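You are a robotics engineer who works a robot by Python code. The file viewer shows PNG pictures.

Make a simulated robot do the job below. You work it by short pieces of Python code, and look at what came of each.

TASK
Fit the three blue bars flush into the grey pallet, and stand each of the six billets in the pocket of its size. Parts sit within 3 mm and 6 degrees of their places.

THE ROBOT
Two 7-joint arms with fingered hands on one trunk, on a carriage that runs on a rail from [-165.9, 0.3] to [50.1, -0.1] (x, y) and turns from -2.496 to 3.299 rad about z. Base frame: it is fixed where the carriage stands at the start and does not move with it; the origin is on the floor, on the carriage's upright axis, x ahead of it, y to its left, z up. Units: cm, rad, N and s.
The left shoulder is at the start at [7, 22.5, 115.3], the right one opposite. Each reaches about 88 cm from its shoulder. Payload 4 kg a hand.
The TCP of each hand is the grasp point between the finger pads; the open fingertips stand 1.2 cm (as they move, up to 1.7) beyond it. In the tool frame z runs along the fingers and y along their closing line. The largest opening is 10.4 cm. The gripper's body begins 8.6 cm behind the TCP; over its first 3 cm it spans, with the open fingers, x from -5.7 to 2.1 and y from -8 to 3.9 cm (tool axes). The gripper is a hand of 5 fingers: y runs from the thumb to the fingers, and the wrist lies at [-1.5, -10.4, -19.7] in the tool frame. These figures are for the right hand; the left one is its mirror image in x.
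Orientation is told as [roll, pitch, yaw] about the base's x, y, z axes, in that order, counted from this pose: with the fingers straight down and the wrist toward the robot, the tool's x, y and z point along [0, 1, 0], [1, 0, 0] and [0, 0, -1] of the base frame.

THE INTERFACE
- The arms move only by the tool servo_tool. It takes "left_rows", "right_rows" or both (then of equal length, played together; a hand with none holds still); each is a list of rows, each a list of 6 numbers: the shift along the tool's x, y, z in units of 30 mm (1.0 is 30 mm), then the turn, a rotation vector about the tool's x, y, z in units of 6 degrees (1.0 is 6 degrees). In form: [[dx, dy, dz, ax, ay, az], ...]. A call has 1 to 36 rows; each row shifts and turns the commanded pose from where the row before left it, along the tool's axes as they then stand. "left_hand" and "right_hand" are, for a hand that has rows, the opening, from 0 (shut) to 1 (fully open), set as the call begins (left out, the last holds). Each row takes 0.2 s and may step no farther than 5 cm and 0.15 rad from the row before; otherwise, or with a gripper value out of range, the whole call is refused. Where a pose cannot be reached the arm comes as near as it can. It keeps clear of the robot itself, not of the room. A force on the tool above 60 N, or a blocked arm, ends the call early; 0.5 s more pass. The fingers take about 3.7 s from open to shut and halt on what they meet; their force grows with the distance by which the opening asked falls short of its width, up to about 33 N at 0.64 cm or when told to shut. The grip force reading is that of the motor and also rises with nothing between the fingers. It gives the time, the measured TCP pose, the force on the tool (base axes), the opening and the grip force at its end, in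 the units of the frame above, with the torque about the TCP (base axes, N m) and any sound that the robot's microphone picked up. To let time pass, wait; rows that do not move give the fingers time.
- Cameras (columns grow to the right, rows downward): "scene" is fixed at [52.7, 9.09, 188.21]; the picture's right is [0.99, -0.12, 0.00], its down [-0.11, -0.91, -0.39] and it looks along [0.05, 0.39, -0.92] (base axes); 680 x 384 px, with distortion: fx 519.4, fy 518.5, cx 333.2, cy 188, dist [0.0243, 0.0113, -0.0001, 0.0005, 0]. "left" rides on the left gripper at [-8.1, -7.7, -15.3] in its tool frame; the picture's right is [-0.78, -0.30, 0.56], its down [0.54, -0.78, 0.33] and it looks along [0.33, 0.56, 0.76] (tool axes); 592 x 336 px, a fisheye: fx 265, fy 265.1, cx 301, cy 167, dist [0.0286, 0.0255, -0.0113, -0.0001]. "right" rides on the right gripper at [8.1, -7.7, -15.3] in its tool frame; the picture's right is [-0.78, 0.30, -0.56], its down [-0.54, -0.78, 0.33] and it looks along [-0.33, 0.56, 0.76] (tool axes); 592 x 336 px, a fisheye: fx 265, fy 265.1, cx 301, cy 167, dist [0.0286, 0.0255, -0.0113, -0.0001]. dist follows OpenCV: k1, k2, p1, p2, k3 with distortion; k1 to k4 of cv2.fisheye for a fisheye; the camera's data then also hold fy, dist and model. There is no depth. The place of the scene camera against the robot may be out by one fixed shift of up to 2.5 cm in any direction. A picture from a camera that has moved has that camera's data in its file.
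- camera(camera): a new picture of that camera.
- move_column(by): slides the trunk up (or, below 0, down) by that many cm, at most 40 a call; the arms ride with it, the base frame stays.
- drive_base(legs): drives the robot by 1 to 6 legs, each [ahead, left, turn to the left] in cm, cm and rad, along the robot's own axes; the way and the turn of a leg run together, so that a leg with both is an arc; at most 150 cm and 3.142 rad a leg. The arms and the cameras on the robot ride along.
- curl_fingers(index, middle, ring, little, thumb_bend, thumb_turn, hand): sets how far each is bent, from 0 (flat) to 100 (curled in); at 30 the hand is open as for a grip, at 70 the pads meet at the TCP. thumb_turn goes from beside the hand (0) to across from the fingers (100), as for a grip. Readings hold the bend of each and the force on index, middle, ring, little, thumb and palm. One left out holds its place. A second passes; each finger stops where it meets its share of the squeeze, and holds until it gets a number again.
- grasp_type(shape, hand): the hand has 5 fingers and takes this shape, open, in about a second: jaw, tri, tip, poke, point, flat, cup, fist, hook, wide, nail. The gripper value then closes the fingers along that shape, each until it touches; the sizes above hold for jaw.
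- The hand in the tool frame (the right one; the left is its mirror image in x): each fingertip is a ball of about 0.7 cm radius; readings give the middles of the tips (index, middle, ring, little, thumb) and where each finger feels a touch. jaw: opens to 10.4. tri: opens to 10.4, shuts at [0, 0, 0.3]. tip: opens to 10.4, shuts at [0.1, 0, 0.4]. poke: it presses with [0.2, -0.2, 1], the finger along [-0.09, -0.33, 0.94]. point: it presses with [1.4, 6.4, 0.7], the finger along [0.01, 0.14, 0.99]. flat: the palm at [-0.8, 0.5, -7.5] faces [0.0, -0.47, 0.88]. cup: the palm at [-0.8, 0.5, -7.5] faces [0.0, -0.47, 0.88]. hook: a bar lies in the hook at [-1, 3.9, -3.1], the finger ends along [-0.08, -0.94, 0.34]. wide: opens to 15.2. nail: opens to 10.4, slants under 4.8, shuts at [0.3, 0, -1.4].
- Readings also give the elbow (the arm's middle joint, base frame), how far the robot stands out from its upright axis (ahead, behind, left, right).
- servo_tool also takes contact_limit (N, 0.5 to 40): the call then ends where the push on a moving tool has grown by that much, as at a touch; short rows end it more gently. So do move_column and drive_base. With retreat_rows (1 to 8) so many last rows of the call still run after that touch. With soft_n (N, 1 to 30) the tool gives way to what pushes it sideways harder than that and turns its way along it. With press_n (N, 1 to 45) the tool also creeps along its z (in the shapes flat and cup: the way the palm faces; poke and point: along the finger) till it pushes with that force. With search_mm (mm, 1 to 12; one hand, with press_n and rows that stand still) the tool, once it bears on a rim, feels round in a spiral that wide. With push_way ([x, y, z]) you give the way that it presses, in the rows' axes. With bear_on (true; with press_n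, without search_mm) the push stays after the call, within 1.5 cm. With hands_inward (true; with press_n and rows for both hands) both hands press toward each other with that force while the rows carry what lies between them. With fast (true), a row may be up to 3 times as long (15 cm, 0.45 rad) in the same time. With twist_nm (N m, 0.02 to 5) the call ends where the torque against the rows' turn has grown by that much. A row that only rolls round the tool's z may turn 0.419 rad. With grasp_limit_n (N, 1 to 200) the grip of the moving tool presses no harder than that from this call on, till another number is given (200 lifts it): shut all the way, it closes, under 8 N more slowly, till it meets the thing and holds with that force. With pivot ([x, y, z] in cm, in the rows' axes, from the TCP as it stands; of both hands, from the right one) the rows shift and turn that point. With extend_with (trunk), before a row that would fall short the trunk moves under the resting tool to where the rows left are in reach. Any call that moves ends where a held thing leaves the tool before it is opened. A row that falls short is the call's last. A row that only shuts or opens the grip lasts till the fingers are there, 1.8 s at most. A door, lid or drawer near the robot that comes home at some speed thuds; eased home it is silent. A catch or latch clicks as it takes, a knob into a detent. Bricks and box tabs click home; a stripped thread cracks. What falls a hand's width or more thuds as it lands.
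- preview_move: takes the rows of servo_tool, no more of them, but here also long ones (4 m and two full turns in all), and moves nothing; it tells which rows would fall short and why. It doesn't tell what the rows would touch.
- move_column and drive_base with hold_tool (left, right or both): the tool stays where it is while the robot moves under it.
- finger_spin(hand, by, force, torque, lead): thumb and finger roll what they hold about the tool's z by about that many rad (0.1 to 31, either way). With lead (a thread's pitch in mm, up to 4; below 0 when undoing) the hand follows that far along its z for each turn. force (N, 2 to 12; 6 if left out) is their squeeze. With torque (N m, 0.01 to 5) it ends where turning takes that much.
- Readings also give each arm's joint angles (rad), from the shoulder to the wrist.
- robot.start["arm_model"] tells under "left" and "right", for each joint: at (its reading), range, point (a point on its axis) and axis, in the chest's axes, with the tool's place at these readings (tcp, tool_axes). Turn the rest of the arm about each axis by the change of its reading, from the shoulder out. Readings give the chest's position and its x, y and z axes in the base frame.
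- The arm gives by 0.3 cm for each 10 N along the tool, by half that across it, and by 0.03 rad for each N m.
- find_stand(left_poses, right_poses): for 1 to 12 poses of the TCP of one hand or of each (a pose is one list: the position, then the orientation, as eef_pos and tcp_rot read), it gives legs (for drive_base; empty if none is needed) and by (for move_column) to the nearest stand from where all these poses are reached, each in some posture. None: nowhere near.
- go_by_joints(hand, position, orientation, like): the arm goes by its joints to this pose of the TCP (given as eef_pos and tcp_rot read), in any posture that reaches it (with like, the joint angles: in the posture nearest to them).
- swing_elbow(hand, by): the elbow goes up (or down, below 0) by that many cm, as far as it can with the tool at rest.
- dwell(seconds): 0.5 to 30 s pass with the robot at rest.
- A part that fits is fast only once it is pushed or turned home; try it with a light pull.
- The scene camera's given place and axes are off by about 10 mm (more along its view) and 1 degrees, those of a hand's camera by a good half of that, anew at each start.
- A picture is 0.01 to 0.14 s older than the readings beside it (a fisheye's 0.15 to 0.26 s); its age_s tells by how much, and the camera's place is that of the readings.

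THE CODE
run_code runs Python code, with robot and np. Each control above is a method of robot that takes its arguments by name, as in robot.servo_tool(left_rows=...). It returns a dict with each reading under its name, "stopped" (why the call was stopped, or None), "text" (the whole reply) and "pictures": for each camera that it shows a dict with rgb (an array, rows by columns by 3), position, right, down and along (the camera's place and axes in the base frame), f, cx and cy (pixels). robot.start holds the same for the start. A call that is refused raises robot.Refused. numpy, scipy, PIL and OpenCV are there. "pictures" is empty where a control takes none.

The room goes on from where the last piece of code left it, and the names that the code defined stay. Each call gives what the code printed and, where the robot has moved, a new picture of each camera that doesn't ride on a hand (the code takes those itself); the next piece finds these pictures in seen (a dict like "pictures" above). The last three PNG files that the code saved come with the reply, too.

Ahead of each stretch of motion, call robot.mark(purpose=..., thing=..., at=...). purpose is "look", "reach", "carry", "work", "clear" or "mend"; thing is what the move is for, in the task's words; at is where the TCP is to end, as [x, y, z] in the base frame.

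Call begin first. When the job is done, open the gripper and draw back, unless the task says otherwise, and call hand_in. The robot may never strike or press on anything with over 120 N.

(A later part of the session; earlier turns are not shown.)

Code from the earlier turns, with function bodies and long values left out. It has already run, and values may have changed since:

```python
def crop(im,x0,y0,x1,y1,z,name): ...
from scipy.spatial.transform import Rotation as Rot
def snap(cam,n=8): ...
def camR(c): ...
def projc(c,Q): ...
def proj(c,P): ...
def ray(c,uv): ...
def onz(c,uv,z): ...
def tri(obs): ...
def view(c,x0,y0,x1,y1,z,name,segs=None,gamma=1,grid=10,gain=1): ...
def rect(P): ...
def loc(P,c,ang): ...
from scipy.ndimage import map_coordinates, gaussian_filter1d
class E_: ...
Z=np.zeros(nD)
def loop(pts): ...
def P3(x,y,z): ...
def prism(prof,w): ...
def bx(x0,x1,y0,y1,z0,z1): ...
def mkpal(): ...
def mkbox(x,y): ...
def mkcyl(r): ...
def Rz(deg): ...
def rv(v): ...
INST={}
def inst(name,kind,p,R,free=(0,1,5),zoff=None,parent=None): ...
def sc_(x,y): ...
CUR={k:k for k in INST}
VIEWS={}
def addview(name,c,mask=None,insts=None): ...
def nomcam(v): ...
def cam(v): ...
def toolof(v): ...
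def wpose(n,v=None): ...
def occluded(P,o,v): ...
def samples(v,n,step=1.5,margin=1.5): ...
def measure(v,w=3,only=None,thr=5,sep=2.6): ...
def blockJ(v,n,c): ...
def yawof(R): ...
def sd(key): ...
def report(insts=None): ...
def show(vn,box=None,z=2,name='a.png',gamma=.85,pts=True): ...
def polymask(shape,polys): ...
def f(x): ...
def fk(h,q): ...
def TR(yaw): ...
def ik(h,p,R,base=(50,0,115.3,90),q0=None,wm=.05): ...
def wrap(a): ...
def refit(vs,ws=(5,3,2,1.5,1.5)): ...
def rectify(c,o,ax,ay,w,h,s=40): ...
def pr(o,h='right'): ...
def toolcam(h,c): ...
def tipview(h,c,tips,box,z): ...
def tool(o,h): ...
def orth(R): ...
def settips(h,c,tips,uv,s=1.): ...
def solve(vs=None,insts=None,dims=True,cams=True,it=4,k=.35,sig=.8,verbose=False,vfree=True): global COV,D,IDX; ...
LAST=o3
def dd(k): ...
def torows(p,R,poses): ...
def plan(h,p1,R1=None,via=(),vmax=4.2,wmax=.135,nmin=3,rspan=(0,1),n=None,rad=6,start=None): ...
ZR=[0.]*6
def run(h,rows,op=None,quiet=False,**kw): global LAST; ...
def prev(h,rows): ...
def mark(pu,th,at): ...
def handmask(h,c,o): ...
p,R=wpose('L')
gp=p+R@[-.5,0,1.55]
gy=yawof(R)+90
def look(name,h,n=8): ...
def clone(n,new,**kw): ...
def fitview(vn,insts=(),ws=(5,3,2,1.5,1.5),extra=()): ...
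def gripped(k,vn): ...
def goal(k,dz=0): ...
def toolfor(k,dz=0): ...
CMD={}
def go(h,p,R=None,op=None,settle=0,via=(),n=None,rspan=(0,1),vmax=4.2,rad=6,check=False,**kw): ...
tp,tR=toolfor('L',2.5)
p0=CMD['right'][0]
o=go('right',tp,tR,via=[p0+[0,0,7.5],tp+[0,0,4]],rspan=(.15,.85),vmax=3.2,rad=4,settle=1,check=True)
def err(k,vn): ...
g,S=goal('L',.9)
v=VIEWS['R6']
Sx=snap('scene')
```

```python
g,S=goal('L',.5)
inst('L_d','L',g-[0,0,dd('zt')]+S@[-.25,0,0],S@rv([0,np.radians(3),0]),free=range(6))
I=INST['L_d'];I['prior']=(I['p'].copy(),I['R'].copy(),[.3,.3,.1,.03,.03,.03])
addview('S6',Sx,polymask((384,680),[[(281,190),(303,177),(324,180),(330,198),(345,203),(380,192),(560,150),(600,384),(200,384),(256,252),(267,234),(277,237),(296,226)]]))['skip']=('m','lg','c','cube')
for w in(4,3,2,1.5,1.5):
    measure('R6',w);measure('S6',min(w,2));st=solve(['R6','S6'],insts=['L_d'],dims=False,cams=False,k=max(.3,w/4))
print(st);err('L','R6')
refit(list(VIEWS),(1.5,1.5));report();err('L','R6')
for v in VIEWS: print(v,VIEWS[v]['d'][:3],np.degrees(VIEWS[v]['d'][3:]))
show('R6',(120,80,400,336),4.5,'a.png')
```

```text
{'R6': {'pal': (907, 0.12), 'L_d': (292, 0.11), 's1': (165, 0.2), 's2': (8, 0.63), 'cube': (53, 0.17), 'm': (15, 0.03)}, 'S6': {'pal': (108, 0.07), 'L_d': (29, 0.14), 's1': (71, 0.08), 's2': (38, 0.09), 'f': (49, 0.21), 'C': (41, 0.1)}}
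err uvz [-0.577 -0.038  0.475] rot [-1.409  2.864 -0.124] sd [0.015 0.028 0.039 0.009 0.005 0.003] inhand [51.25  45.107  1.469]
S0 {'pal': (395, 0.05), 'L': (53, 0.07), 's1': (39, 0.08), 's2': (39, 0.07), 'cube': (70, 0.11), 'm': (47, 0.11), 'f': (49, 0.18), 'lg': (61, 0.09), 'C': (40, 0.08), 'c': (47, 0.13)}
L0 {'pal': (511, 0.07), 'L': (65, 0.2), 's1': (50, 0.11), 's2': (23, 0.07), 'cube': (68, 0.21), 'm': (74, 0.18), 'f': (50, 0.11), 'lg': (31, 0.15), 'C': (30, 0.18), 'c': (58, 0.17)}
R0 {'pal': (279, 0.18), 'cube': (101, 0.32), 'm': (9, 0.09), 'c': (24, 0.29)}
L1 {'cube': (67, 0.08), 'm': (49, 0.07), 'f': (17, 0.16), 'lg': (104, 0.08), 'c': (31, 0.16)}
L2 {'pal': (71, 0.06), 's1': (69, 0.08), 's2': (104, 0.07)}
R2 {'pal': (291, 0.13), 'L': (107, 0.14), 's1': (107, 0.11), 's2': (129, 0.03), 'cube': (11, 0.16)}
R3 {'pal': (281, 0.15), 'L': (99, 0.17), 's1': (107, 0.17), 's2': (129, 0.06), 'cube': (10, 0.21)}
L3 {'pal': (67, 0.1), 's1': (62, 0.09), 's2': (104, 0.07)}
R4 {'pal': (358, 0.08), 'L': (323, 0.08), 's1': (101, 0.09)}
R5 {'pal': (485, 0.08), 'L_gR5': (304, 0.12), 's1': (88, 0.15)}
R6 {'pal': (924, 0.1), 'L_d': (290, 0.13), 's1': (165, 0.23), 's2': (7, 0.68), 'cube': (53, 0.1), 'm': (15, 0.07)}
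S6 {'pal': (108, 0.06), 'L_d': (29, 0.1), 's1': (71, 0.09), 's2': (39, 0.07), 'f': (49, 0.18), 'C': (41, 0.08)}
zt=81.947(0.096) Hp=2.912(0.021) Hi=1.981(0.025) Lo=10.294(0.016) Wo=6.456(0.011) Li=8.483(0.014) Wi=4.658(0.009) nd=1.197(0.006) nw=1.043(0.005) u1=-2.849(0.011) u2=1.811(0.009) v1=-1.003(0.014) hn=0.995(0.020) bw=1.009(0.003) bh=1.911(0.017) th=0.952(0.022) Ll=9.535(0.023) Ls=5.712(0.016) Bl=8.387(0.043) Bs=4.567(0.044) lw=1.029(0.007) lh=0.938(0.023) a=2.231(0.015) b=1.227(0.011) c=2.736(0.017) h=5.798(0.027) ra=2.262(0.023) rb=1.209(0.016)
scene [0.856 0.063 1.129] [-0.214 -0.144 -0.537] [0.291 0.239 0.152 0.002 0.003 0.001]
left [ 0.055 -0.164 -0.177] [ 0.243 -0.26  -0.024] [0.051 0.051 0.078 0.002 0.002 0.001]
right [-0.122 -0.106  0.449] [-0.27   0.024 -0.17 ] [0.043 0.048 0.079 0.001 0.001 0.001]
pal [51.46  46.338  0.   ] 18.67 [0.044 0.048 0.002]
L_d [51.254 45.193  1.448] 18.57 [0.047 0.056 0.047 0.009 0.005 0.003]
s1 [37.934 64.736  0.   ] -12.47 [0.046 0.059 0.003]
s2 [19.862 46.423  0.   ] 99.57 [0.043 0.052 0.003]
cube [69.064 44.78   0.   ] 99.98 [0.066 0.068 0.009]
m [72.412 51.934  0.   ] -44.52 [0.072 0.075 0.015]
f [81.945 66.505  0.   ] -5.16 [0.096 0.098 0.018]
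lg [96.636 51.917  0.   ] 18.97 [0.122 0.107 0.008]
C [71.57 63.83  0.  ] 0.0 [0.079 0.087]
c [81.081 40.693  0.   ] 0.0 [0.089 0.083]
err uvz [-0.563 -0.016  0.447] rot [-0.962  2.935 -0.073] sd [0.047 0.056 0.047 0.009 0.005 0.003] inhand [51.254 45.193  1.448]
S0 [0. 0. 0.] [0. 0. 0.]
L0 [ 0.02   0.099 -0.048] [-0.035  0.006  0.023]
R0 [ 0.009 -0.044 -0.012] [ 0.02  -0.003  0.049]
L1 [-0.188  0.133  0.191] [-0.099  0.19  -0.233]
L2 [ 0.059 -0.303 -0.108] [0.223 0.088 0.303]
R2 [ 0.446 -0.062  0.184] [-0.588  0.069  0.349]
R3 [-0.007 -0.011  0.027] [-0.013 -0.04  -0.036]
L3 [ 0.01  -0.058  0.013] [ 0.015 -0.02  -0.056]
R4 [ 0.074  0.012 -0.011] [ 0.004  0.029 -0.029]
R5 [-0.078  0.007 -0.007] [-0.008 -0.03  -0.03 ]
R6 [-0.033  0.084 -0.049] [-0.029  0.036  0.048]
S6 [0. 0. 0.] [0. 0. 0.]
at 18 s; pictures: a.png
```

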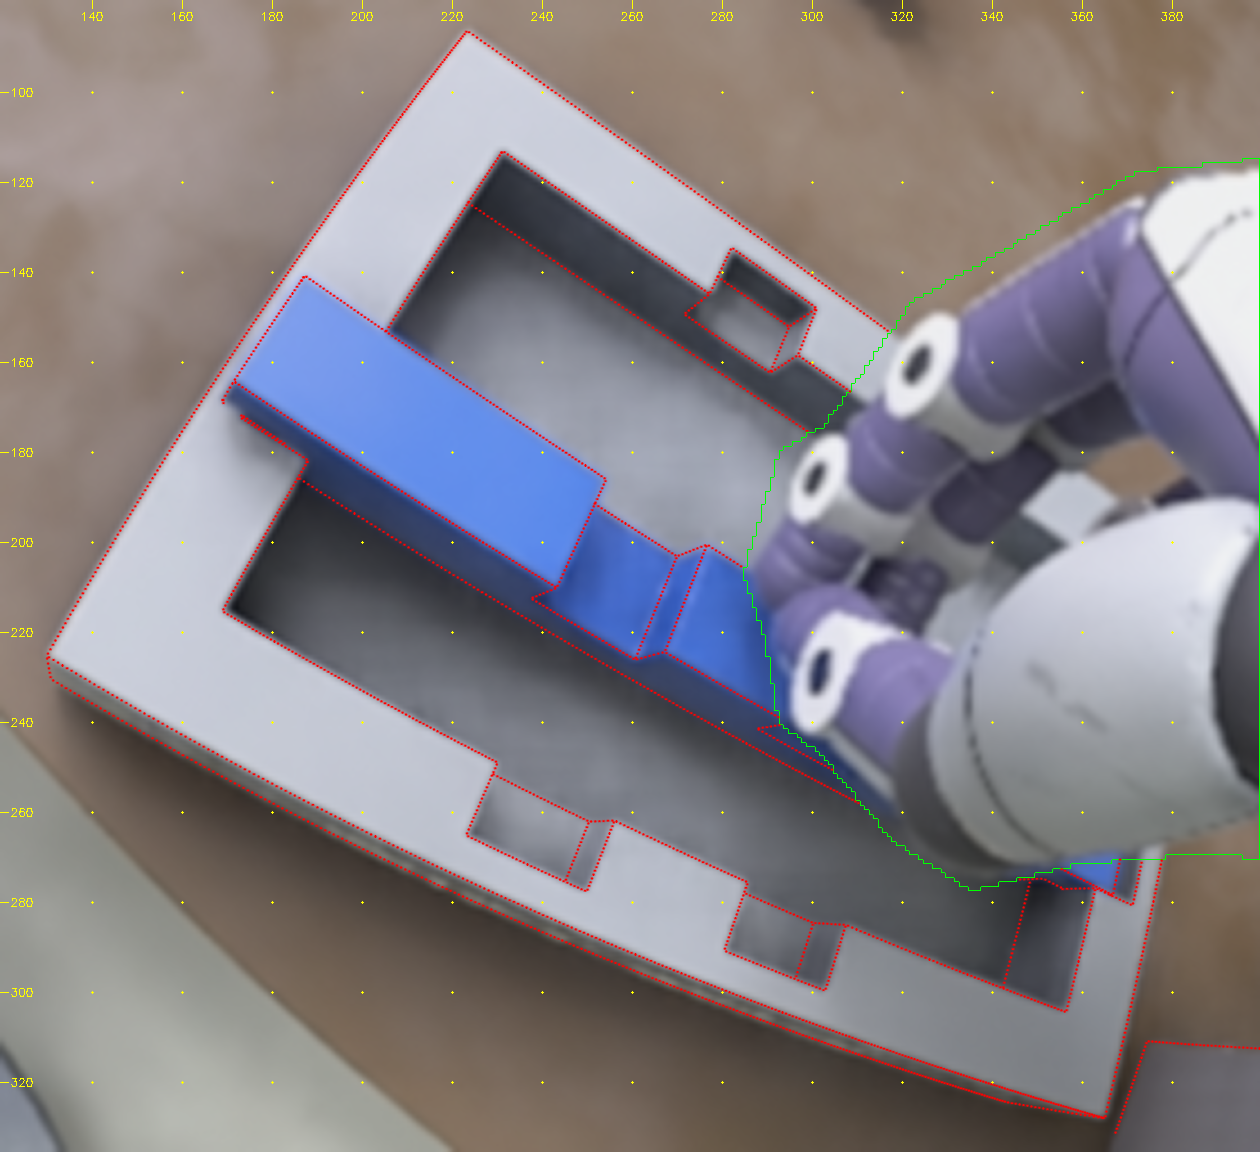

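```python
CMD['right']=toolof(VIEWS['R6'])
p,R=wpose('L_d');gp=p+R@[-.52,.15,1.45];gR=R@TR(90)
mark('mend','long blue bar',gp)
p0,R0_=CMD['right']
poses=[(p0+(gp-p0)*[a,a,b],rv(Rot.from_matrix(gR@R0_.T).as_rotvec()*a)@R0_) for a,b in zip([.2,.45,.7,.9,1,1,1,1,1],[0,0.02,.05,.1,.2,.4,.7,.92,1])]
o=run('right',torows(p0,R0_,poses),op=3.3,contact_limit=6);CMD['right']=(gp,gR)
print(gp,o['right_fingertips'])
if not o['stopped']:
    o=run('right',[ZR],op=0,grasp_limit_n=12)
    print(o['right_fingertips'],o['right_bend'])
clone('L_d','L_d2');I=INST['L_d2'];I['prior']=(I['p'].copy(),I['R'].copy(),[.3,.05,.05,.03,.01,.01])
look('R7','right');fitview('R7',['L_d2']);err('L','R7')
show('R7',(120,80,400,336),4.5,'a.png')
```

```text
t 20.6 stop None | pos [50.81, 45.31, 84.74] rot [  2.86   0.92 108.69] F [0.3, -0.6, 0.3] T [-0.01, -0.02, 0.02] open 3.43 gf 0.0 ff [0.1, 0.1, 0.1, 0.0, 0.1, 0.0]
    {"right joints allow a turn about the tool's z of": [1.745, -4.014]}
[50.776 45.217 84.867] [[0.95, 2.3, 0.4], [-0.92, 2.42, 0.41], [-2.49, -0.69, -5.46], [-3.59, -0.93, -6.11], [-0.04, -2.47, 0.3]]
t 23.1 stop None | pos [50.85, 45.34, 84.75] rot [  2.86   0.8  108.69] F [-0.7, 1.2, 0.1] T [0.04, 0.01, 0.02] open 1.61 gf 11.8 ff [5.2, 5.7, 0.0, 0.1, 9.9, 0.0]
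    {'left_mean force': [0.08, 0.14, -0.01], 'right_mean force': [-0.19, 0.46, 0.12], 'right_touch': [[0.86, 0.69, 0.4], [-0.9, 0.66, 0.41], None, None, [0.03, -1.36, 0.1]], "right joints allow a turn about the tool's z of": [1.745, -4.014]}
[[0.82, 1.24, 0.43], [-0.83, 1.21, 0.36], [-2.48, -0.53, -6.34], [-3.69, -0.72, -6.91], [-0.01, -1.87, 0.28]] [66.0, 67.0, 100.0, 100.0, 62.0, 100.0]
R7 {'pal': (974, 0.11), 'L_d2': (310, 0.1), 's1': (156, 0.25), 'cube': (18, 0.27)} d [-0.027 -0.013 -0.08 ] [-0.055  0.054 -0.092]
err uvz [-0.527 -0.029  0.447] rot [-0.784  3.029 -0.174] sd [0.014 0.019 0.026 0.007 0.004 0.003] inhand [51.291 45.192  1.448]
at 23 s; pictures: scene, a.png
```

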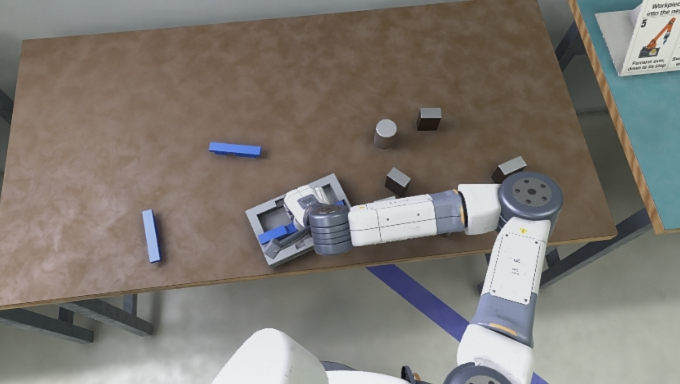

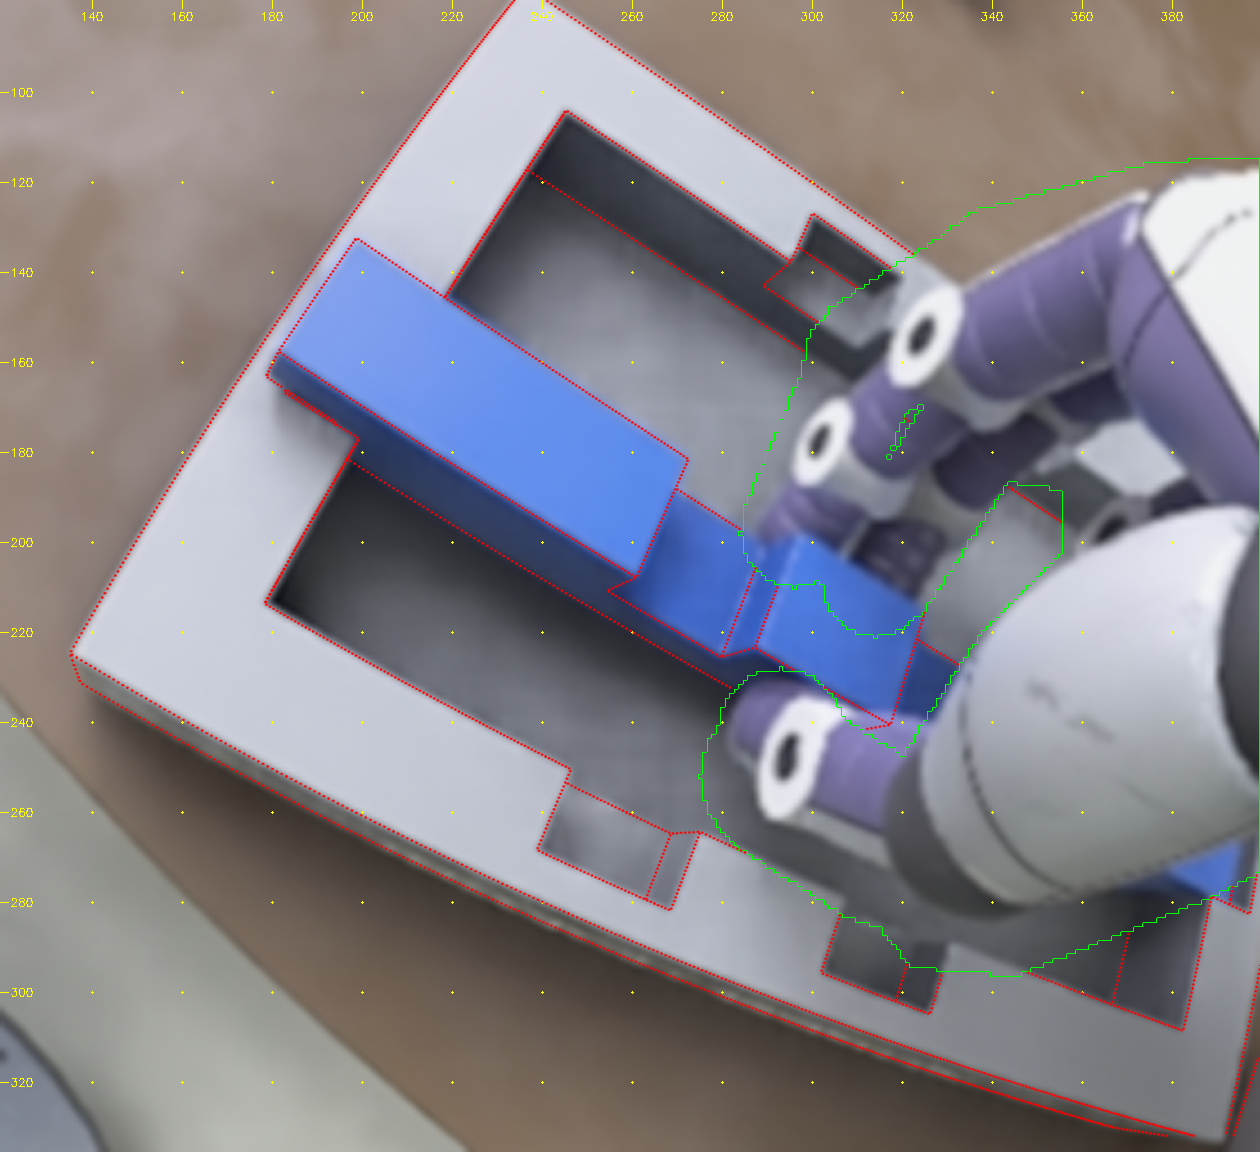

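```python
Rp=wpose(CUR['pal'])[1]
p0,R0_=CMD['right'];tp=p0+Rp@[.57,0,0]
mark('mend','long blue bar',tp-[0,0,.47])
o=go('right',tp,n=3,settle=2)
print(o.get('right_touch'),o['right_fingertips'])
clone('L_d2','L_d3');I=INST['L_d3'];I['p']=I['p']+Rp@[.5,0,0];I['prior']=(I['p'].copy(),I['R'].copy(),[.3,.05,.15,.03,.02,.02])
look('R8','right');fitview('R8',['L_d3']);err('L','R8')
show('R8',(120,80,420,336),4.5,'a.png')
```

```text
t 24.2 stop None | pos [51.37, 45.46, 84.9] rot [  2.86   0.92 108.75] F [-2.3, 0.5, 0.7] T [0.03, 0.0, 0.0] open 1.54 gf 11.6 ff [4.9, 5.4, 0.0, 0.0, 9.7, 0.0]
    {'left_mean force': [-0.39, -0.06, 0.31], 'right_mean force': [-1.55, 0.22, -0.31], 'right_touch': [[0.84, 0.7, 0.37], [-0.95, 0.69, 0.36], None, None, [0.01, -1.26, 0.32]], "right joints allow a turn about the tool's z of": [1.745, -4.014]}
   off [0.054 0.061 0.033] [ 0.067 -0.051  0.125] 3
[[0.84, 0.7, 0.37], [-0.95, 0.69, 0.36], None, None, [0.01, -1.26, 0.32]] [[0.82, 1.24, 0.43], [-0.85, 1.18, 0.45], [-2.5, -0.56, -6.51], [-3.71, -0.53, -7.06], [-0.01, -1.87, 0.28]]
R8 {'pal': (900, 0.11), 'L_d3': (287, 0.08), 's1': (144, 0.24), 'cube': (17, 0.29)} d [-0.256 -0.047  0.054] [ 0.019 -0.044 -0.162]
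err uvz [ 0.052 -0.076  0.398] rot [-1.816  2.698 -0.07 ] sd [0.02  0.026 0.041 0.008 0.006 0.004] inhand [51.855 45.333  1.4  ]
at 24 s; pictures: scene, a.png
```

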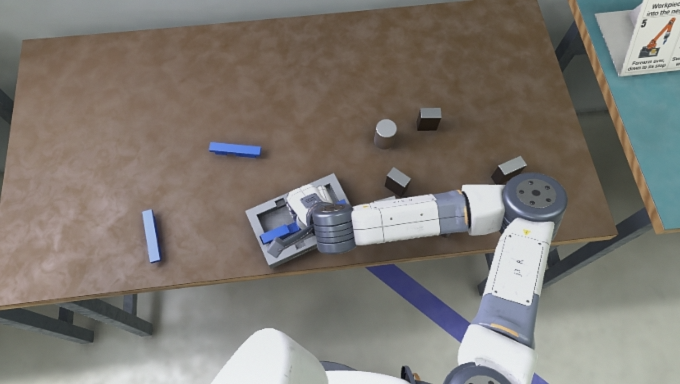

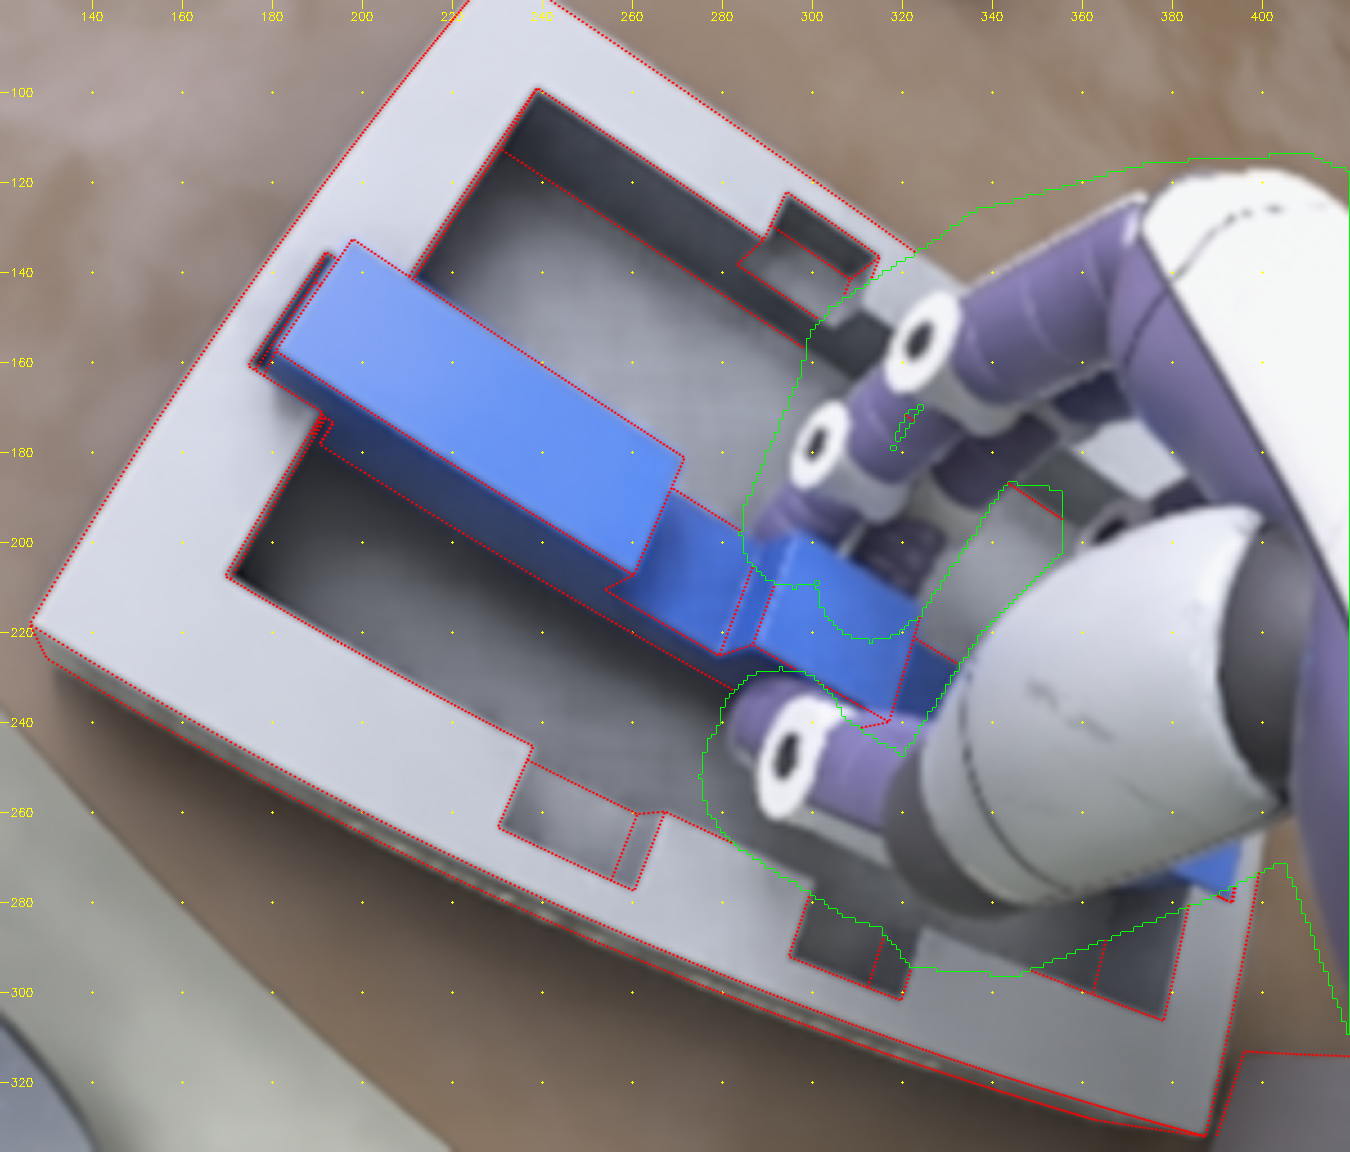

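```python
p0,R0_=CMD['right'];tp=p0+Rp@[-.04,0.02,-.47];tR=rv(Rp@np.radians([.8,-2.85,0]))@R0_
mark('work','long blue bar',tp)
o=go('right',tp,tR,n=3,settle=2,contact_limit=8)
print(o.get('right_touch'))
clone('pal','pal1');VIEWS['R8']['insts']=list(CUR.values());fitview('R8',['pal1','L_d3'],ws=(2,1.5))
g,S=goal('L',0);inst('L_p','L',g-[0,0,dd('zt')],S,free=range(6));CUR['L']='L_p';I=INST['L_p'];I['prior']=(I['p'].copy(),I['R'].copy(),[.3,.3,.15,.01,.02,.02])
look('R9','right');fitview('R9',['pal1','L_p','L_d3'],extra=['R8']);err('L','R9');print(INST['pal1']['p']-INST['pal']['p'])
show('R9',(120,80,420,336),4.5,'a.png')
```

```text
t 25.5 stop None | pos [51.36, 45.5, 84.34] rot [  0.06   0.34 108.75] F [-1.2, -0.1, -0.3] T [0.0, 0.03, 0.01] open 1.52 gf 11.7 ff [4.9, 5.1, 0.1, 0.0, 10.1, 0.1]
    {'left_mean force': [-0.25, 0.28, -0.1], 'right_mean force': [-1.67, -0.86, 0.17], 'right_touch': [[0.81, 0.76, 0.36], [-0.91, 0.68, 0.38], None, None, [0.0, -1.25, 0.26]], "right joints allow a turn about the tool's z of": [1.745, -4.014]}
   off [ 0.088  0.095 -0.057] [-0.165 -0.086  0.152] 3
[[0.81, 0.76, 0.36], [-0.91, 0.68, 0.38], None, None, [0.0, -1.25, 0.26]]
R8 {'pal1': (896, 0.11), 'L_d3': (287, 0.08), 's1': (144, 0.23), 'cube': (13, 1.16)} d [-0.174  0.036  0.069] [-0.054 -0.026 -0.118]
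R9 {'pal1': (956, 0.12), 'L_p': (218, 0.09), 's1': (144, 0.27), 'cube': (16, 0.23)} d [ 0.144  0.103 -0.075] [0.129 0.053 0.173]
err uvz [ 0.085 -0.024  0.019] rot [-0.655 -0.283 -0.333] sd [0.035 0.042 0.053 0.008 0.005 0.004] inhand [51.848 45.42   1.021]
[-0.021  0.028  0.   ]
at 26 s; pictures: scene, a.png
```

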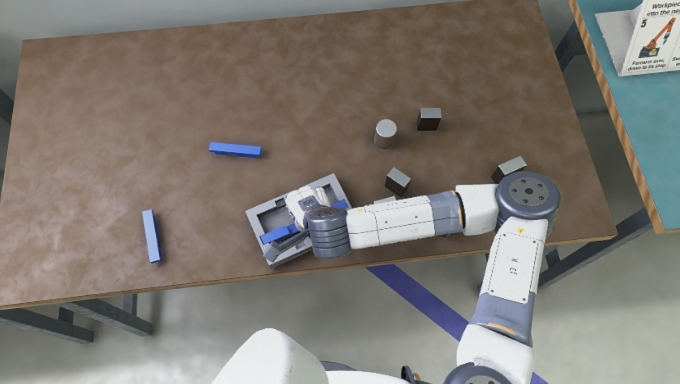

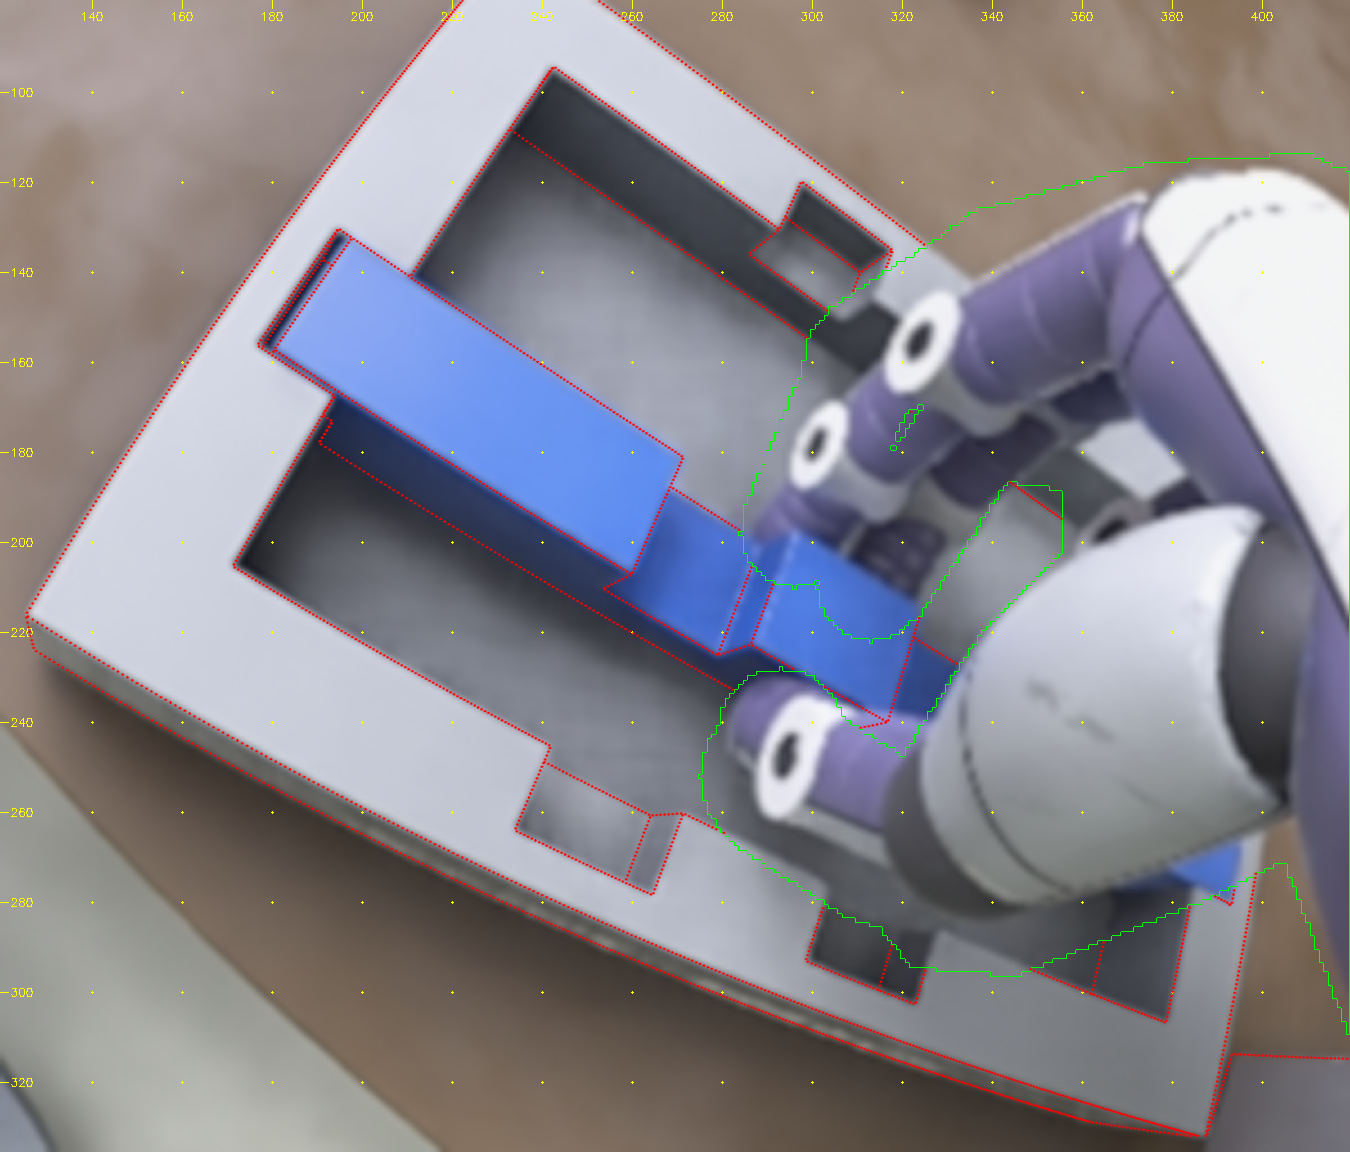

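```python
SV=np.array([.08]*3+[.0015]*3)
p0,R0_=CMD['right']
mark('clear','long blue bar',p0)
o=run('right',[ZR],op=3.4)
p,R=wpose('s1');gp=p+R@[1.8,.22,1.5];gR=R@TR(90)
mark('reach','short blue bar',gp)
o=go('right',gp,gR,via=[p0+[0,0,6],gp+[0,0,7]],rspan=(.15,.8),rad=4,check=True,settle=1)
clone('L_p','L_p2');I=INST['L_p2'];g,S=goal('L');I['prior']=(g-[0,0,dd('zt')],S,[.1,.05,.1,.005,.01,.01])
look('R10','right');fitview('R10',[]);tp,tR=toolof(VIEWS['R10']);print(R.T@(tp-p))
show('R10',None,2,'a.png')
```

```text
t 26.9 stop None | pos [51.41, 45.44, 84.47] rot [  0.17   0.34 108.75] F [0.3, 0.8, -0.5] T [0.02, 0.03, 0.04] open 3.45 gf 0.1 ff [0.1, 0.0, 0.0, 0.1, 0.0, 0.0]
    {'left_mean force': [0.15, 0.0, -0.06], 'right_mean force': [-0.46, -0.12, -0.54], "right joints allow a turn about the tool's z of": [1.745, -4.014]}
t 29.5 stop None | pos [39.83, 64.65, 83.47] rot [-0.11  0.11 77.58] F [-0.5, -0.6, -0.5] T [0.04, -0.03, 0.01] open 3.45 gf 0.2 ff [0.1, 0.1, 0.0, 0.0, 0.0, 0.0]
    {"right joints allow a turn about the tool's z of": [0.524, -1.92]}
   off [0.091 0.088 0.023] [-0.137 -0.087  0.05 ] 11
R10 {'s1': (253, 0.13)} d [-0.004 -0.061 -0.191] [ 0.018 -0.007  0.015]
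[1.655 0.175 1.701]
at 30 s; pictures: scene, a.png
```

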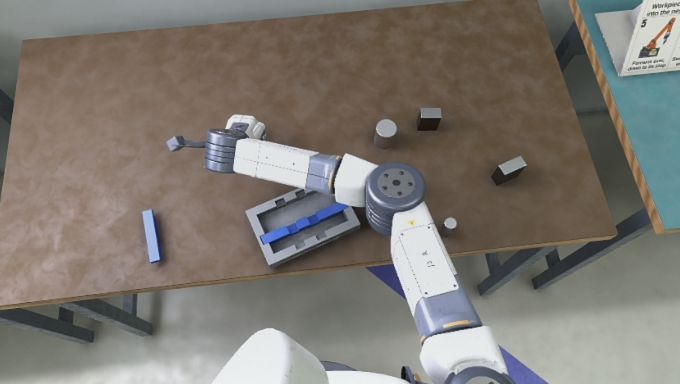

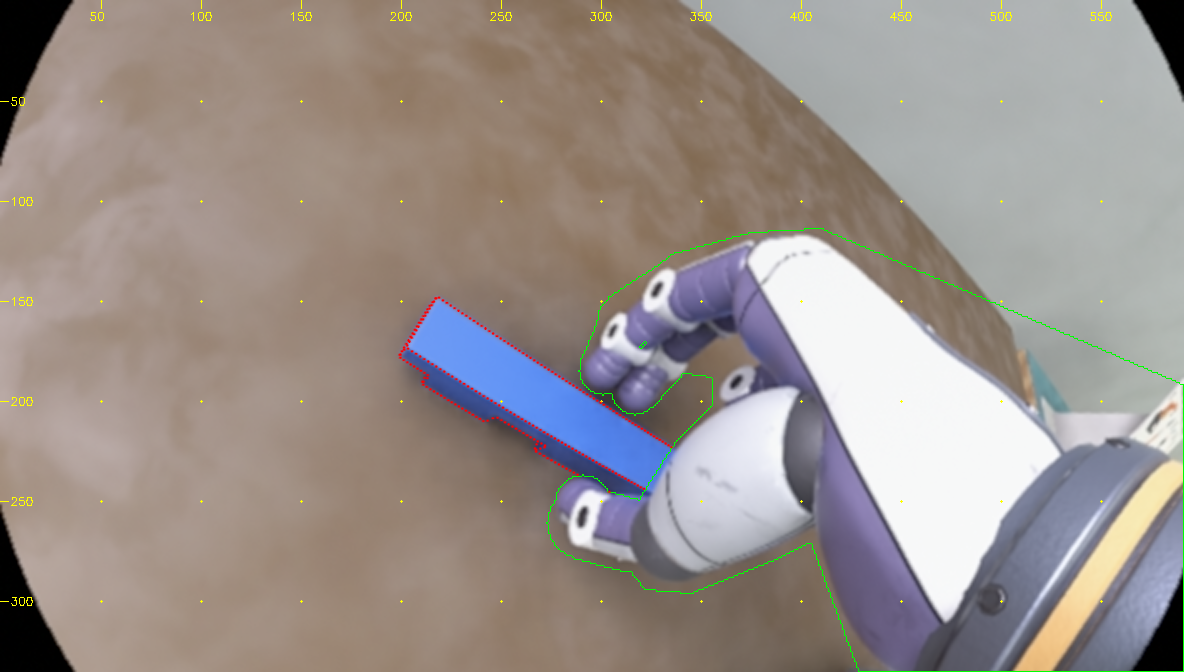

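```python
o=run('right',[ZR],op=0,grasp_limit_n=12)
print(o['right_fingertips'])
look('R11','right')
S11=snap('scene',12)
addview('S11',S11,polymask((384,680),[[(160,125),(225,110),(270,112),(272,135),(380,150),(432,175),(440,240),(520,384),(200,384),(380,300),(360,215),(335,205),(325,193),(200,178),(160,155)]]))['skip']=('s1','m','cube','c')
gripped('s1','R11')
refit(['S11','R10','R11'],(1.5,1.5));report(['pal','pal1','L_p2']);err('L','S11')
# edge bias check
for nm in('scene','left','right'):
    X=[];Y=[]
    for vn,v in VIEWS.items():
        if v['c']['name']!=nm: continue
        c=cam(v);lum=v['c']['rgb'].mean(2)
        for n,ob in v['obs'].items():
            r=blockJ(v,n,c)[0];a=ob['q']+2*ob['n'];b=ob['q']-2*ob['n']
            A=map_coordinates(lum,[a[:,1],a[:,0]],order=1);B=map_coordinates(lum,[b[:,1],b[:,0]],order=1)
            X+=list((A-B)/(A+B+1));Y+=list(r)
    X=np.array(X);Y=np.array(Y);k=np.abs(Y)<.6;print(nm,(X[k]@Y[k])/(X[k]@X[k]),np.std(Y[k]))
for v in VIEWS: print(v,VIEWS[v]['d'][:3],np.degrees(VIEWS[v]['d'][3:]))
show('R11',(180,130,360,280),7,'a.png',gamma=.7);show('S11',(235,165,375,275),8,'b.png')
```

```text
t 31.3 stop None | pos [39.87, 64.65, 83.48] rot [ 0.06  0.11 77.69] F [0.9, 0.1, 0.4] T [0.01, 0.04, 0.02] open 1.3 gf 12.1 ff [7.1, 5.5, 0.0, 0.0, 12.1, 0.0]
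    {'left_mean force': [0.17, -0.05, 0.15], 'right_mean force': [-0.09, -0.05, 0.07], 'right_touch': [[0.87, 0.64, 0.43], [-0.9, 0.83, 0.37], None, None, [-0.04, -1.27, 0.29]], "right joints allow a turn about the tool's z of": [0.524, -1.92]}
[[0.84, 1.17, 0.55], [-0.84, 1.18, 0.44], [-2.57, -0.73, -6.27], [-3.62, -0.8, -6.66], [-0.05, -1.72, 0.3]]
R11 {'s1_gR11': (193, 0.06)} d [ 0.016 -0.01  -0.023] [0.011 0.008 0.005]
moved by [ 0.163 -0.006  0.   ] 1.2126832443495221
in hand [ 1.634 -0.201  1.58 ] [-179.862   -0.046  178.836]
S11 {'pal1': (311, 0.06), 'L_p2': (124, 0.08), 's2': (39, 0.06), 'f': (49, 0.16), 'lg': (61, 0.08), 'C': (41, 0.09)}
R10 {'s1': (253, 0.1)}
R11 {'s1_gR11': (192, 0.05)}
zt=81.907(0.085) Hp=2.929(0.018) Hi=1.981(0.013) Lo=10.291(0.016) Wo=6.458(0.010) Li=8.480(0.013) Wi=4.655(0.008) nd=1.198(0.004) nw=1.042(0.004) u1=-2.849(0.008) u2=1.813(0.007) v1=-1.007(0.009) hn=0.991(0.013) bw=1.007(0.003) bh=1.921(0.011) th=0.943(0.018) Ll=9.541(0.020) Ls=5.707(0.014) Bl=8.387(0.044) Bs=4.552(0.036) lw=1.031(0.005) lh=0.946(0.015) a=2.226(0.015) b=1.230(0.010) c=2.736(0.016) h=5.809(0.026) ra=2.260(0.019) rb=1.210(0.016)
scene [0.75  0.058 1.14 ] [-0.216 -0.083 -0.494] [0.266 0.219 0.155 0.002 0.002 0.001]
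left [ 0.05  -0.155 -0.129] [ 0.275 -0.249  0.011] [0.052 0.054 0.083 0.002 0.002 0.002]
right [-0.148 -0.112  0.443] [-0.281  0.081 -0.153] [0.041 0.043 0.067 0.001 0.001 0.001]
pal [51.467 46.353  0.   ] 18.62 [0.041 0.029 0.001]
pal1 [51.457 46.356  0.   ] 18.61 [0.043 0.03  0.002]
L_p2 [51.812 45.393  0.968] 18.63 [0.056 0.037 0.088 0.005 0.009 0.005]
err uvz [ 0.029 -0.019 -0.04 ] rot [0.002 0.015 0.016] sd [0.056 0.037 0.088 0.005 0.009 0.005] inhand [51.812 45.393  0.968]
scene 0.0662815809319464 0.1326824379263588
left 0.0718409548302068 0.16314190175171003
right 0.09401884108598187 0.18249293929172652
S0 [0. 0. 0.] [0. 0. 0.]
L0 [ 0.02   0.122 -0.062] [-0.027  0.001  0.023]
R0 [ 0.001 -0.05  -0.023] [ 0.014 -0.014  0.047]
L1 [-0.207  0.108  0.148] [-0.096  0.237 -0.23 ]
L2 [ 0.067 -0.355 -0.133] [0.199 0.065 0.312]
R2 [ 0.465 -0.065  0.229] [-0.604  0.037  0.368]
R3 [-0.003 -0.02   0.063] [-0.029 -0.053 -0.031]
L3 [ 0.026 -0.089  0.021] [ 0.014 -0.023 -0.071]
R4 [0.084 0.034 0.005] [-0.024  0.03  -0.018]
R5 [-0.064  0.028  0.014] [-0.035 -0.032 -0.028]
R6 [-0.02   0.086 -0.009] [-0.043  0.017  0.066]
S6 [0. 0. 0.] [0. 0. 0.]
R7 [-0.016 -0.017 -0.043] [-0.085  0.05  -0.092]
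R8 [-0.26  -0.06   0.094] [-0.01  -0.029 -0.164]
R9 [ 0.161  0.141 -0.054] [0.153 0.009 0.203]
R10 [ 0.025 -0.062 -0.138] [0.012 0.001 0.022]
R11 [ 0.001 -0.001 -0.001] [0.005 0.001 0.003]
S11 [0. 0. 0.] [0. 0. 0.]
at 31 s; pictures: scene, a.png, b.png
```

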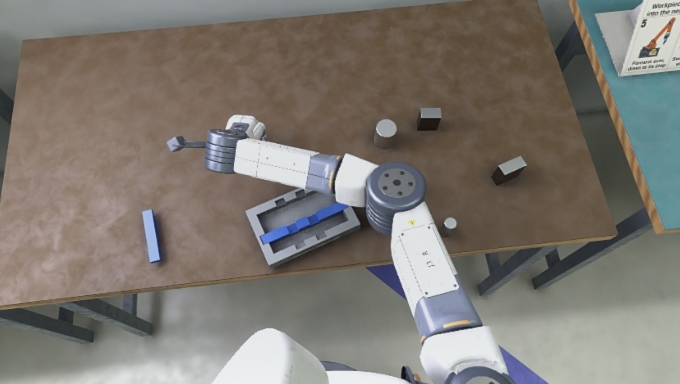

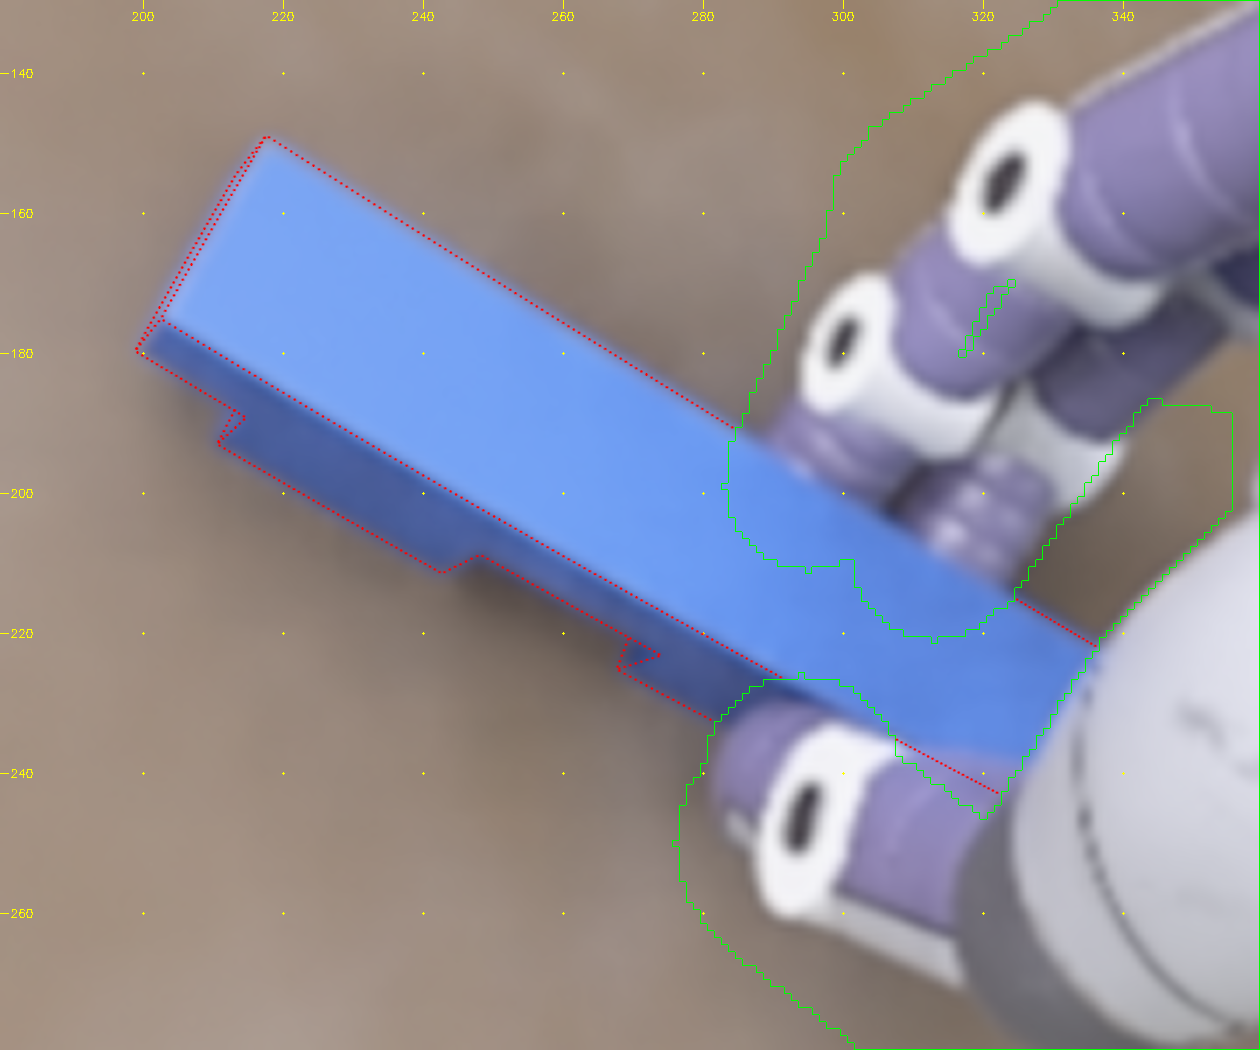

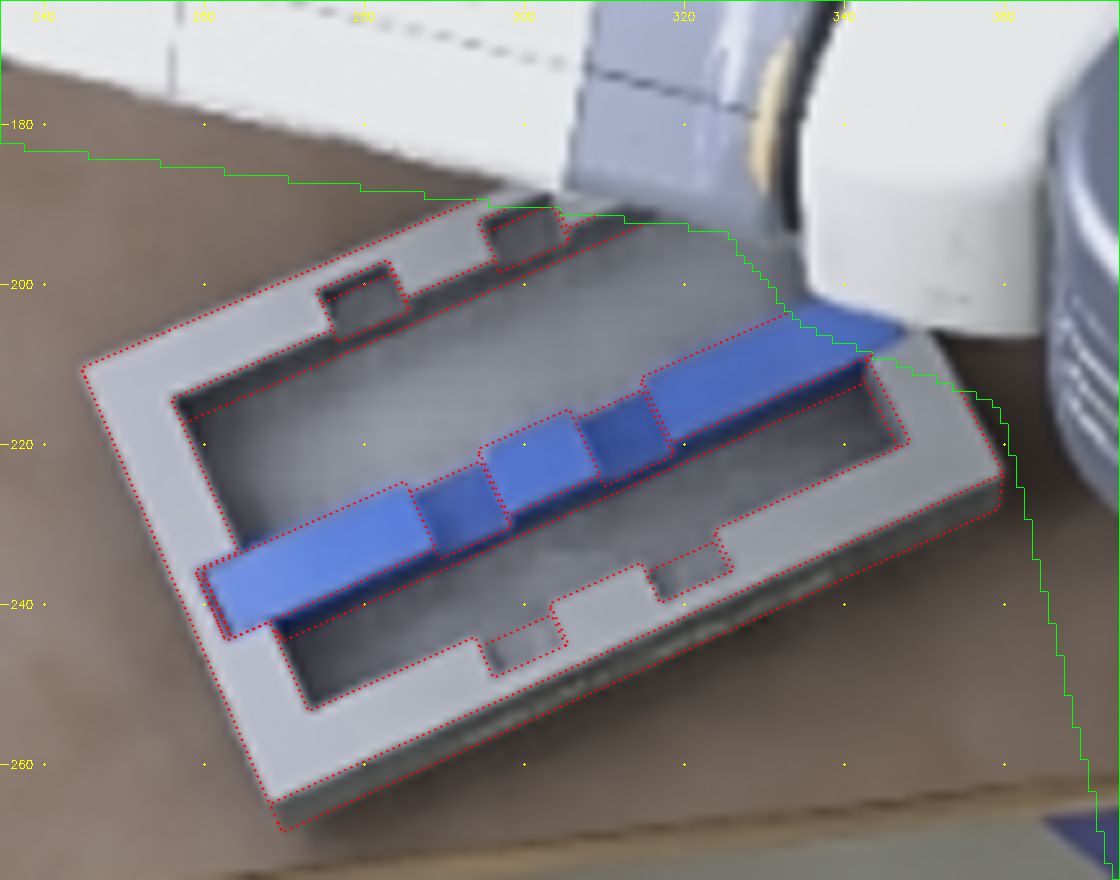

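```python
_measure=measure
BETA=dict(scene=.2,left=.2,right=.2)
def addcon(v):
    lum=v['c']['rgb'].mean(2)
    for n,ob in v['obs'].items():
        if 'con' not in ob:
            a=ob['q']+2*ob['n'];b=ob['q']-2*ob['n']
            A=map_coordinates(lum,[a[:,1],a[:,0]],order=1);B=map_coordinates(lum,[b[:,1],b[:,0]],order=1)
            ob['con']=(A-B)/(A+B+1);ob['q0']=ob['q'].copy()
        ob['q']=ob['q0']+BETA[v['c']['name']]*ob['con'][:,None]*ob['n']
def measure(v,*a,**k):
    if isinstance(v,str): v=VIEWS[v]
    _measure(v,*a,**k);addcon(v)
for it in range(4):
    for v in VIEWS.values(): addcon(v)
    solve(it=3)
    for nm in BETA:
        X=[];Y=[]
        for vn,v in VIEWS.items():
            if v['c']['name']==nm:
                c=cam(v)
                for n,ob in v['obs'].items(): X+=list(ob['con']);Y+=list(blockJ(v,n,c)[0])
        X=np.array(X);Y=np.array(Y);k=np.abs(Y)<.6;s=(X[k]@Y[k])/(X[k]@X[k]);BETA[nm]+=1.3*s
    print(BETA)
report(['pal'])
mark('reach','second short blue bar',[19.8,48.2,83.4])
LAST=robot.grasp_type(shape='tri',hand='left');pr(LAST);print(LAST.get('right_touch'),LAST['left_fingertips'])
mark('carry','short blue bar',toolfor('s1')[0])
p0,R0_=CMD['right']
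o=go('right',p0+[0,0,2],n=3,settle=2);print(o.get('right_touch'))
look('R12','right');fitview('R12',[CUR['s1']])
def inhand(k):
    I=INST[CUR[k]];print('inhand',I['p'],'d',I['p']-I['prior'][0],'drot',np.degrees(Rot.from_matrix(I['R']@I['prior'][1].T).as_rotvec()),sd(('i',CUR[k])))
inhand('s1')
show('R12',(180,130,360,280),7,'a.png',gamma=.7)
def diff(a,b,box=(180,130,360,280),z=6,name='b.png'): view(np.clip(128+2*(VIEWS[a]['c']['rgb']-VIEWS[b]['c']['rgb']),0,255),*box,z,name,grid=20)
diff('R12','R11')
```

```text
{'scene': np.float64(0.13456249571334508), 'left': np.float64(0.17273372620026908), 'right': np.float64(0.2968556402724871)}
{'scene': np.float64(0.15478505156295386), 'left': np.float64(0.18802255118825376), 'right': np.float64(0.3698777287560534)}
{'scene': np.float64(0.17036829727804076), 'left': np.float64(0.20769923975603977), 'right': np.float64(0.4278752458066491)}
{'scene': np.float64(0.18329510315339528), 'left': np.float64(0.2237499936462359), 'right': np.float64(0.4733787016576171)}
zt=81.896(0.085) Hp=2.945(0.018) Hi=2.019(0.013) Lo=10.273(0.016) Wo=6.447(0.010) Li=8.488(0.013) Wi=4.666(0.008) nd=1.198(0.004) nw=1.052(0.004) u1=-2.842(0.008) u2=1.816(0.007) v1=-1.008(0.009) hn=0.999(0.013) bw=0.995(0.003) bh=1.950(0.011) th=0.951(0.017) Ll=9.518(0.020) Ls=5.696(0.014) Bl=8.387(0.042) Bs=4.557(0.035) lw=1.035(0.005) lh=0.974(0.015) a=2.219(0.014) b=1.222(0.010) c=2.721(0.016) h=5.834(0.026) ra=2.246(0.020) rb=1.197(0.016)
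scene [0.833 0.116 1.167] [-0.183 -0.129 -0.505] [0.266 0.219 0.155 0.002 0.002 0.001]
left [ 0.048 -0.157 -0.129] [ 0.27  -0.248  0.005] [0.052 0.054 0.083 0.002 0.002 0.002]
right [-0.149 -0.105  0.454] [-0.259  0.084 -0.155] [0.041 0.043 0.067 0.001 0.001 0.001]
pal [51.461 46.358  0.   ] 18.63 [0.041 0.029 0.002]
t 32.2 stop None | pos [39.86, 64.65, 83.48] rot [ 0.    0.06 77.69] F [0.1, 0.2, 0.5] T [0.0, 0.0, 0.0] open 1.29 gf 11.9 ff [7.0, 5.3, 0.0, 0.0, 12.2, 0.0]
    {'right_touch': [[0.96, 0.63, 0.37], [-0.87, 0.83, 0.39], None, None, [-0.02, -1.27, 0.33]]}
[[0.96, 0.63, 0.37], [-0.87, 0.83, 0.39], None, None, [-0.02, -1.27, 0.33]] [[-0.8, 5.8, 0.25], [1.01, 5.89, 0.3], [2.51, -0.82, -5.09], [3.58, -0.89, -5.43], [0.1, -5.96, 0.17]]
t 33.3 stop None | pos [39.84, 64.48, 85.54] rot [-0.11  0.11 77.64] F [0.1, -0.9, -0.4] T [0.0, -0.03, 0.02] open 1.29 gf 11.4 ff [6.5, 5.6, 0.1, 0.0, 12.2, 0.1]
    {'left_mean force': [0.21, -0.04, 0.14], 'right_mean force': [-0.15, -0.12, -1.0], 'right_touch': [[0.86, 0.69, 0.5], [-0.86, 0.82, 0.42], None, None, [0.03, -1.34, 0.32]], "right joints allow a turn about the tool's z of": [0.524, -1.92]}
   off [ 0.101 -0.082  0.093] [-0.137 -0.087  0.108] 3
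[[0.86, 0.69, 0.5], [-0.86, 0.82, 0.42], None, None, [0.03, -1.34, 0.32]]
R12 {'s1_hR11': (226, 0.07)} d [0. 0. 0.] [0. 0. 0.]
inhand [ 1.616 -0.296  1.603] d [-0.018 -0.096  0.023] drot [ 0.888 -2.858 -0.328] [0.019 0.022 0.034 0.007 0.011 0.006]
at 33 s; pictures: scene, a.png, b.png
```

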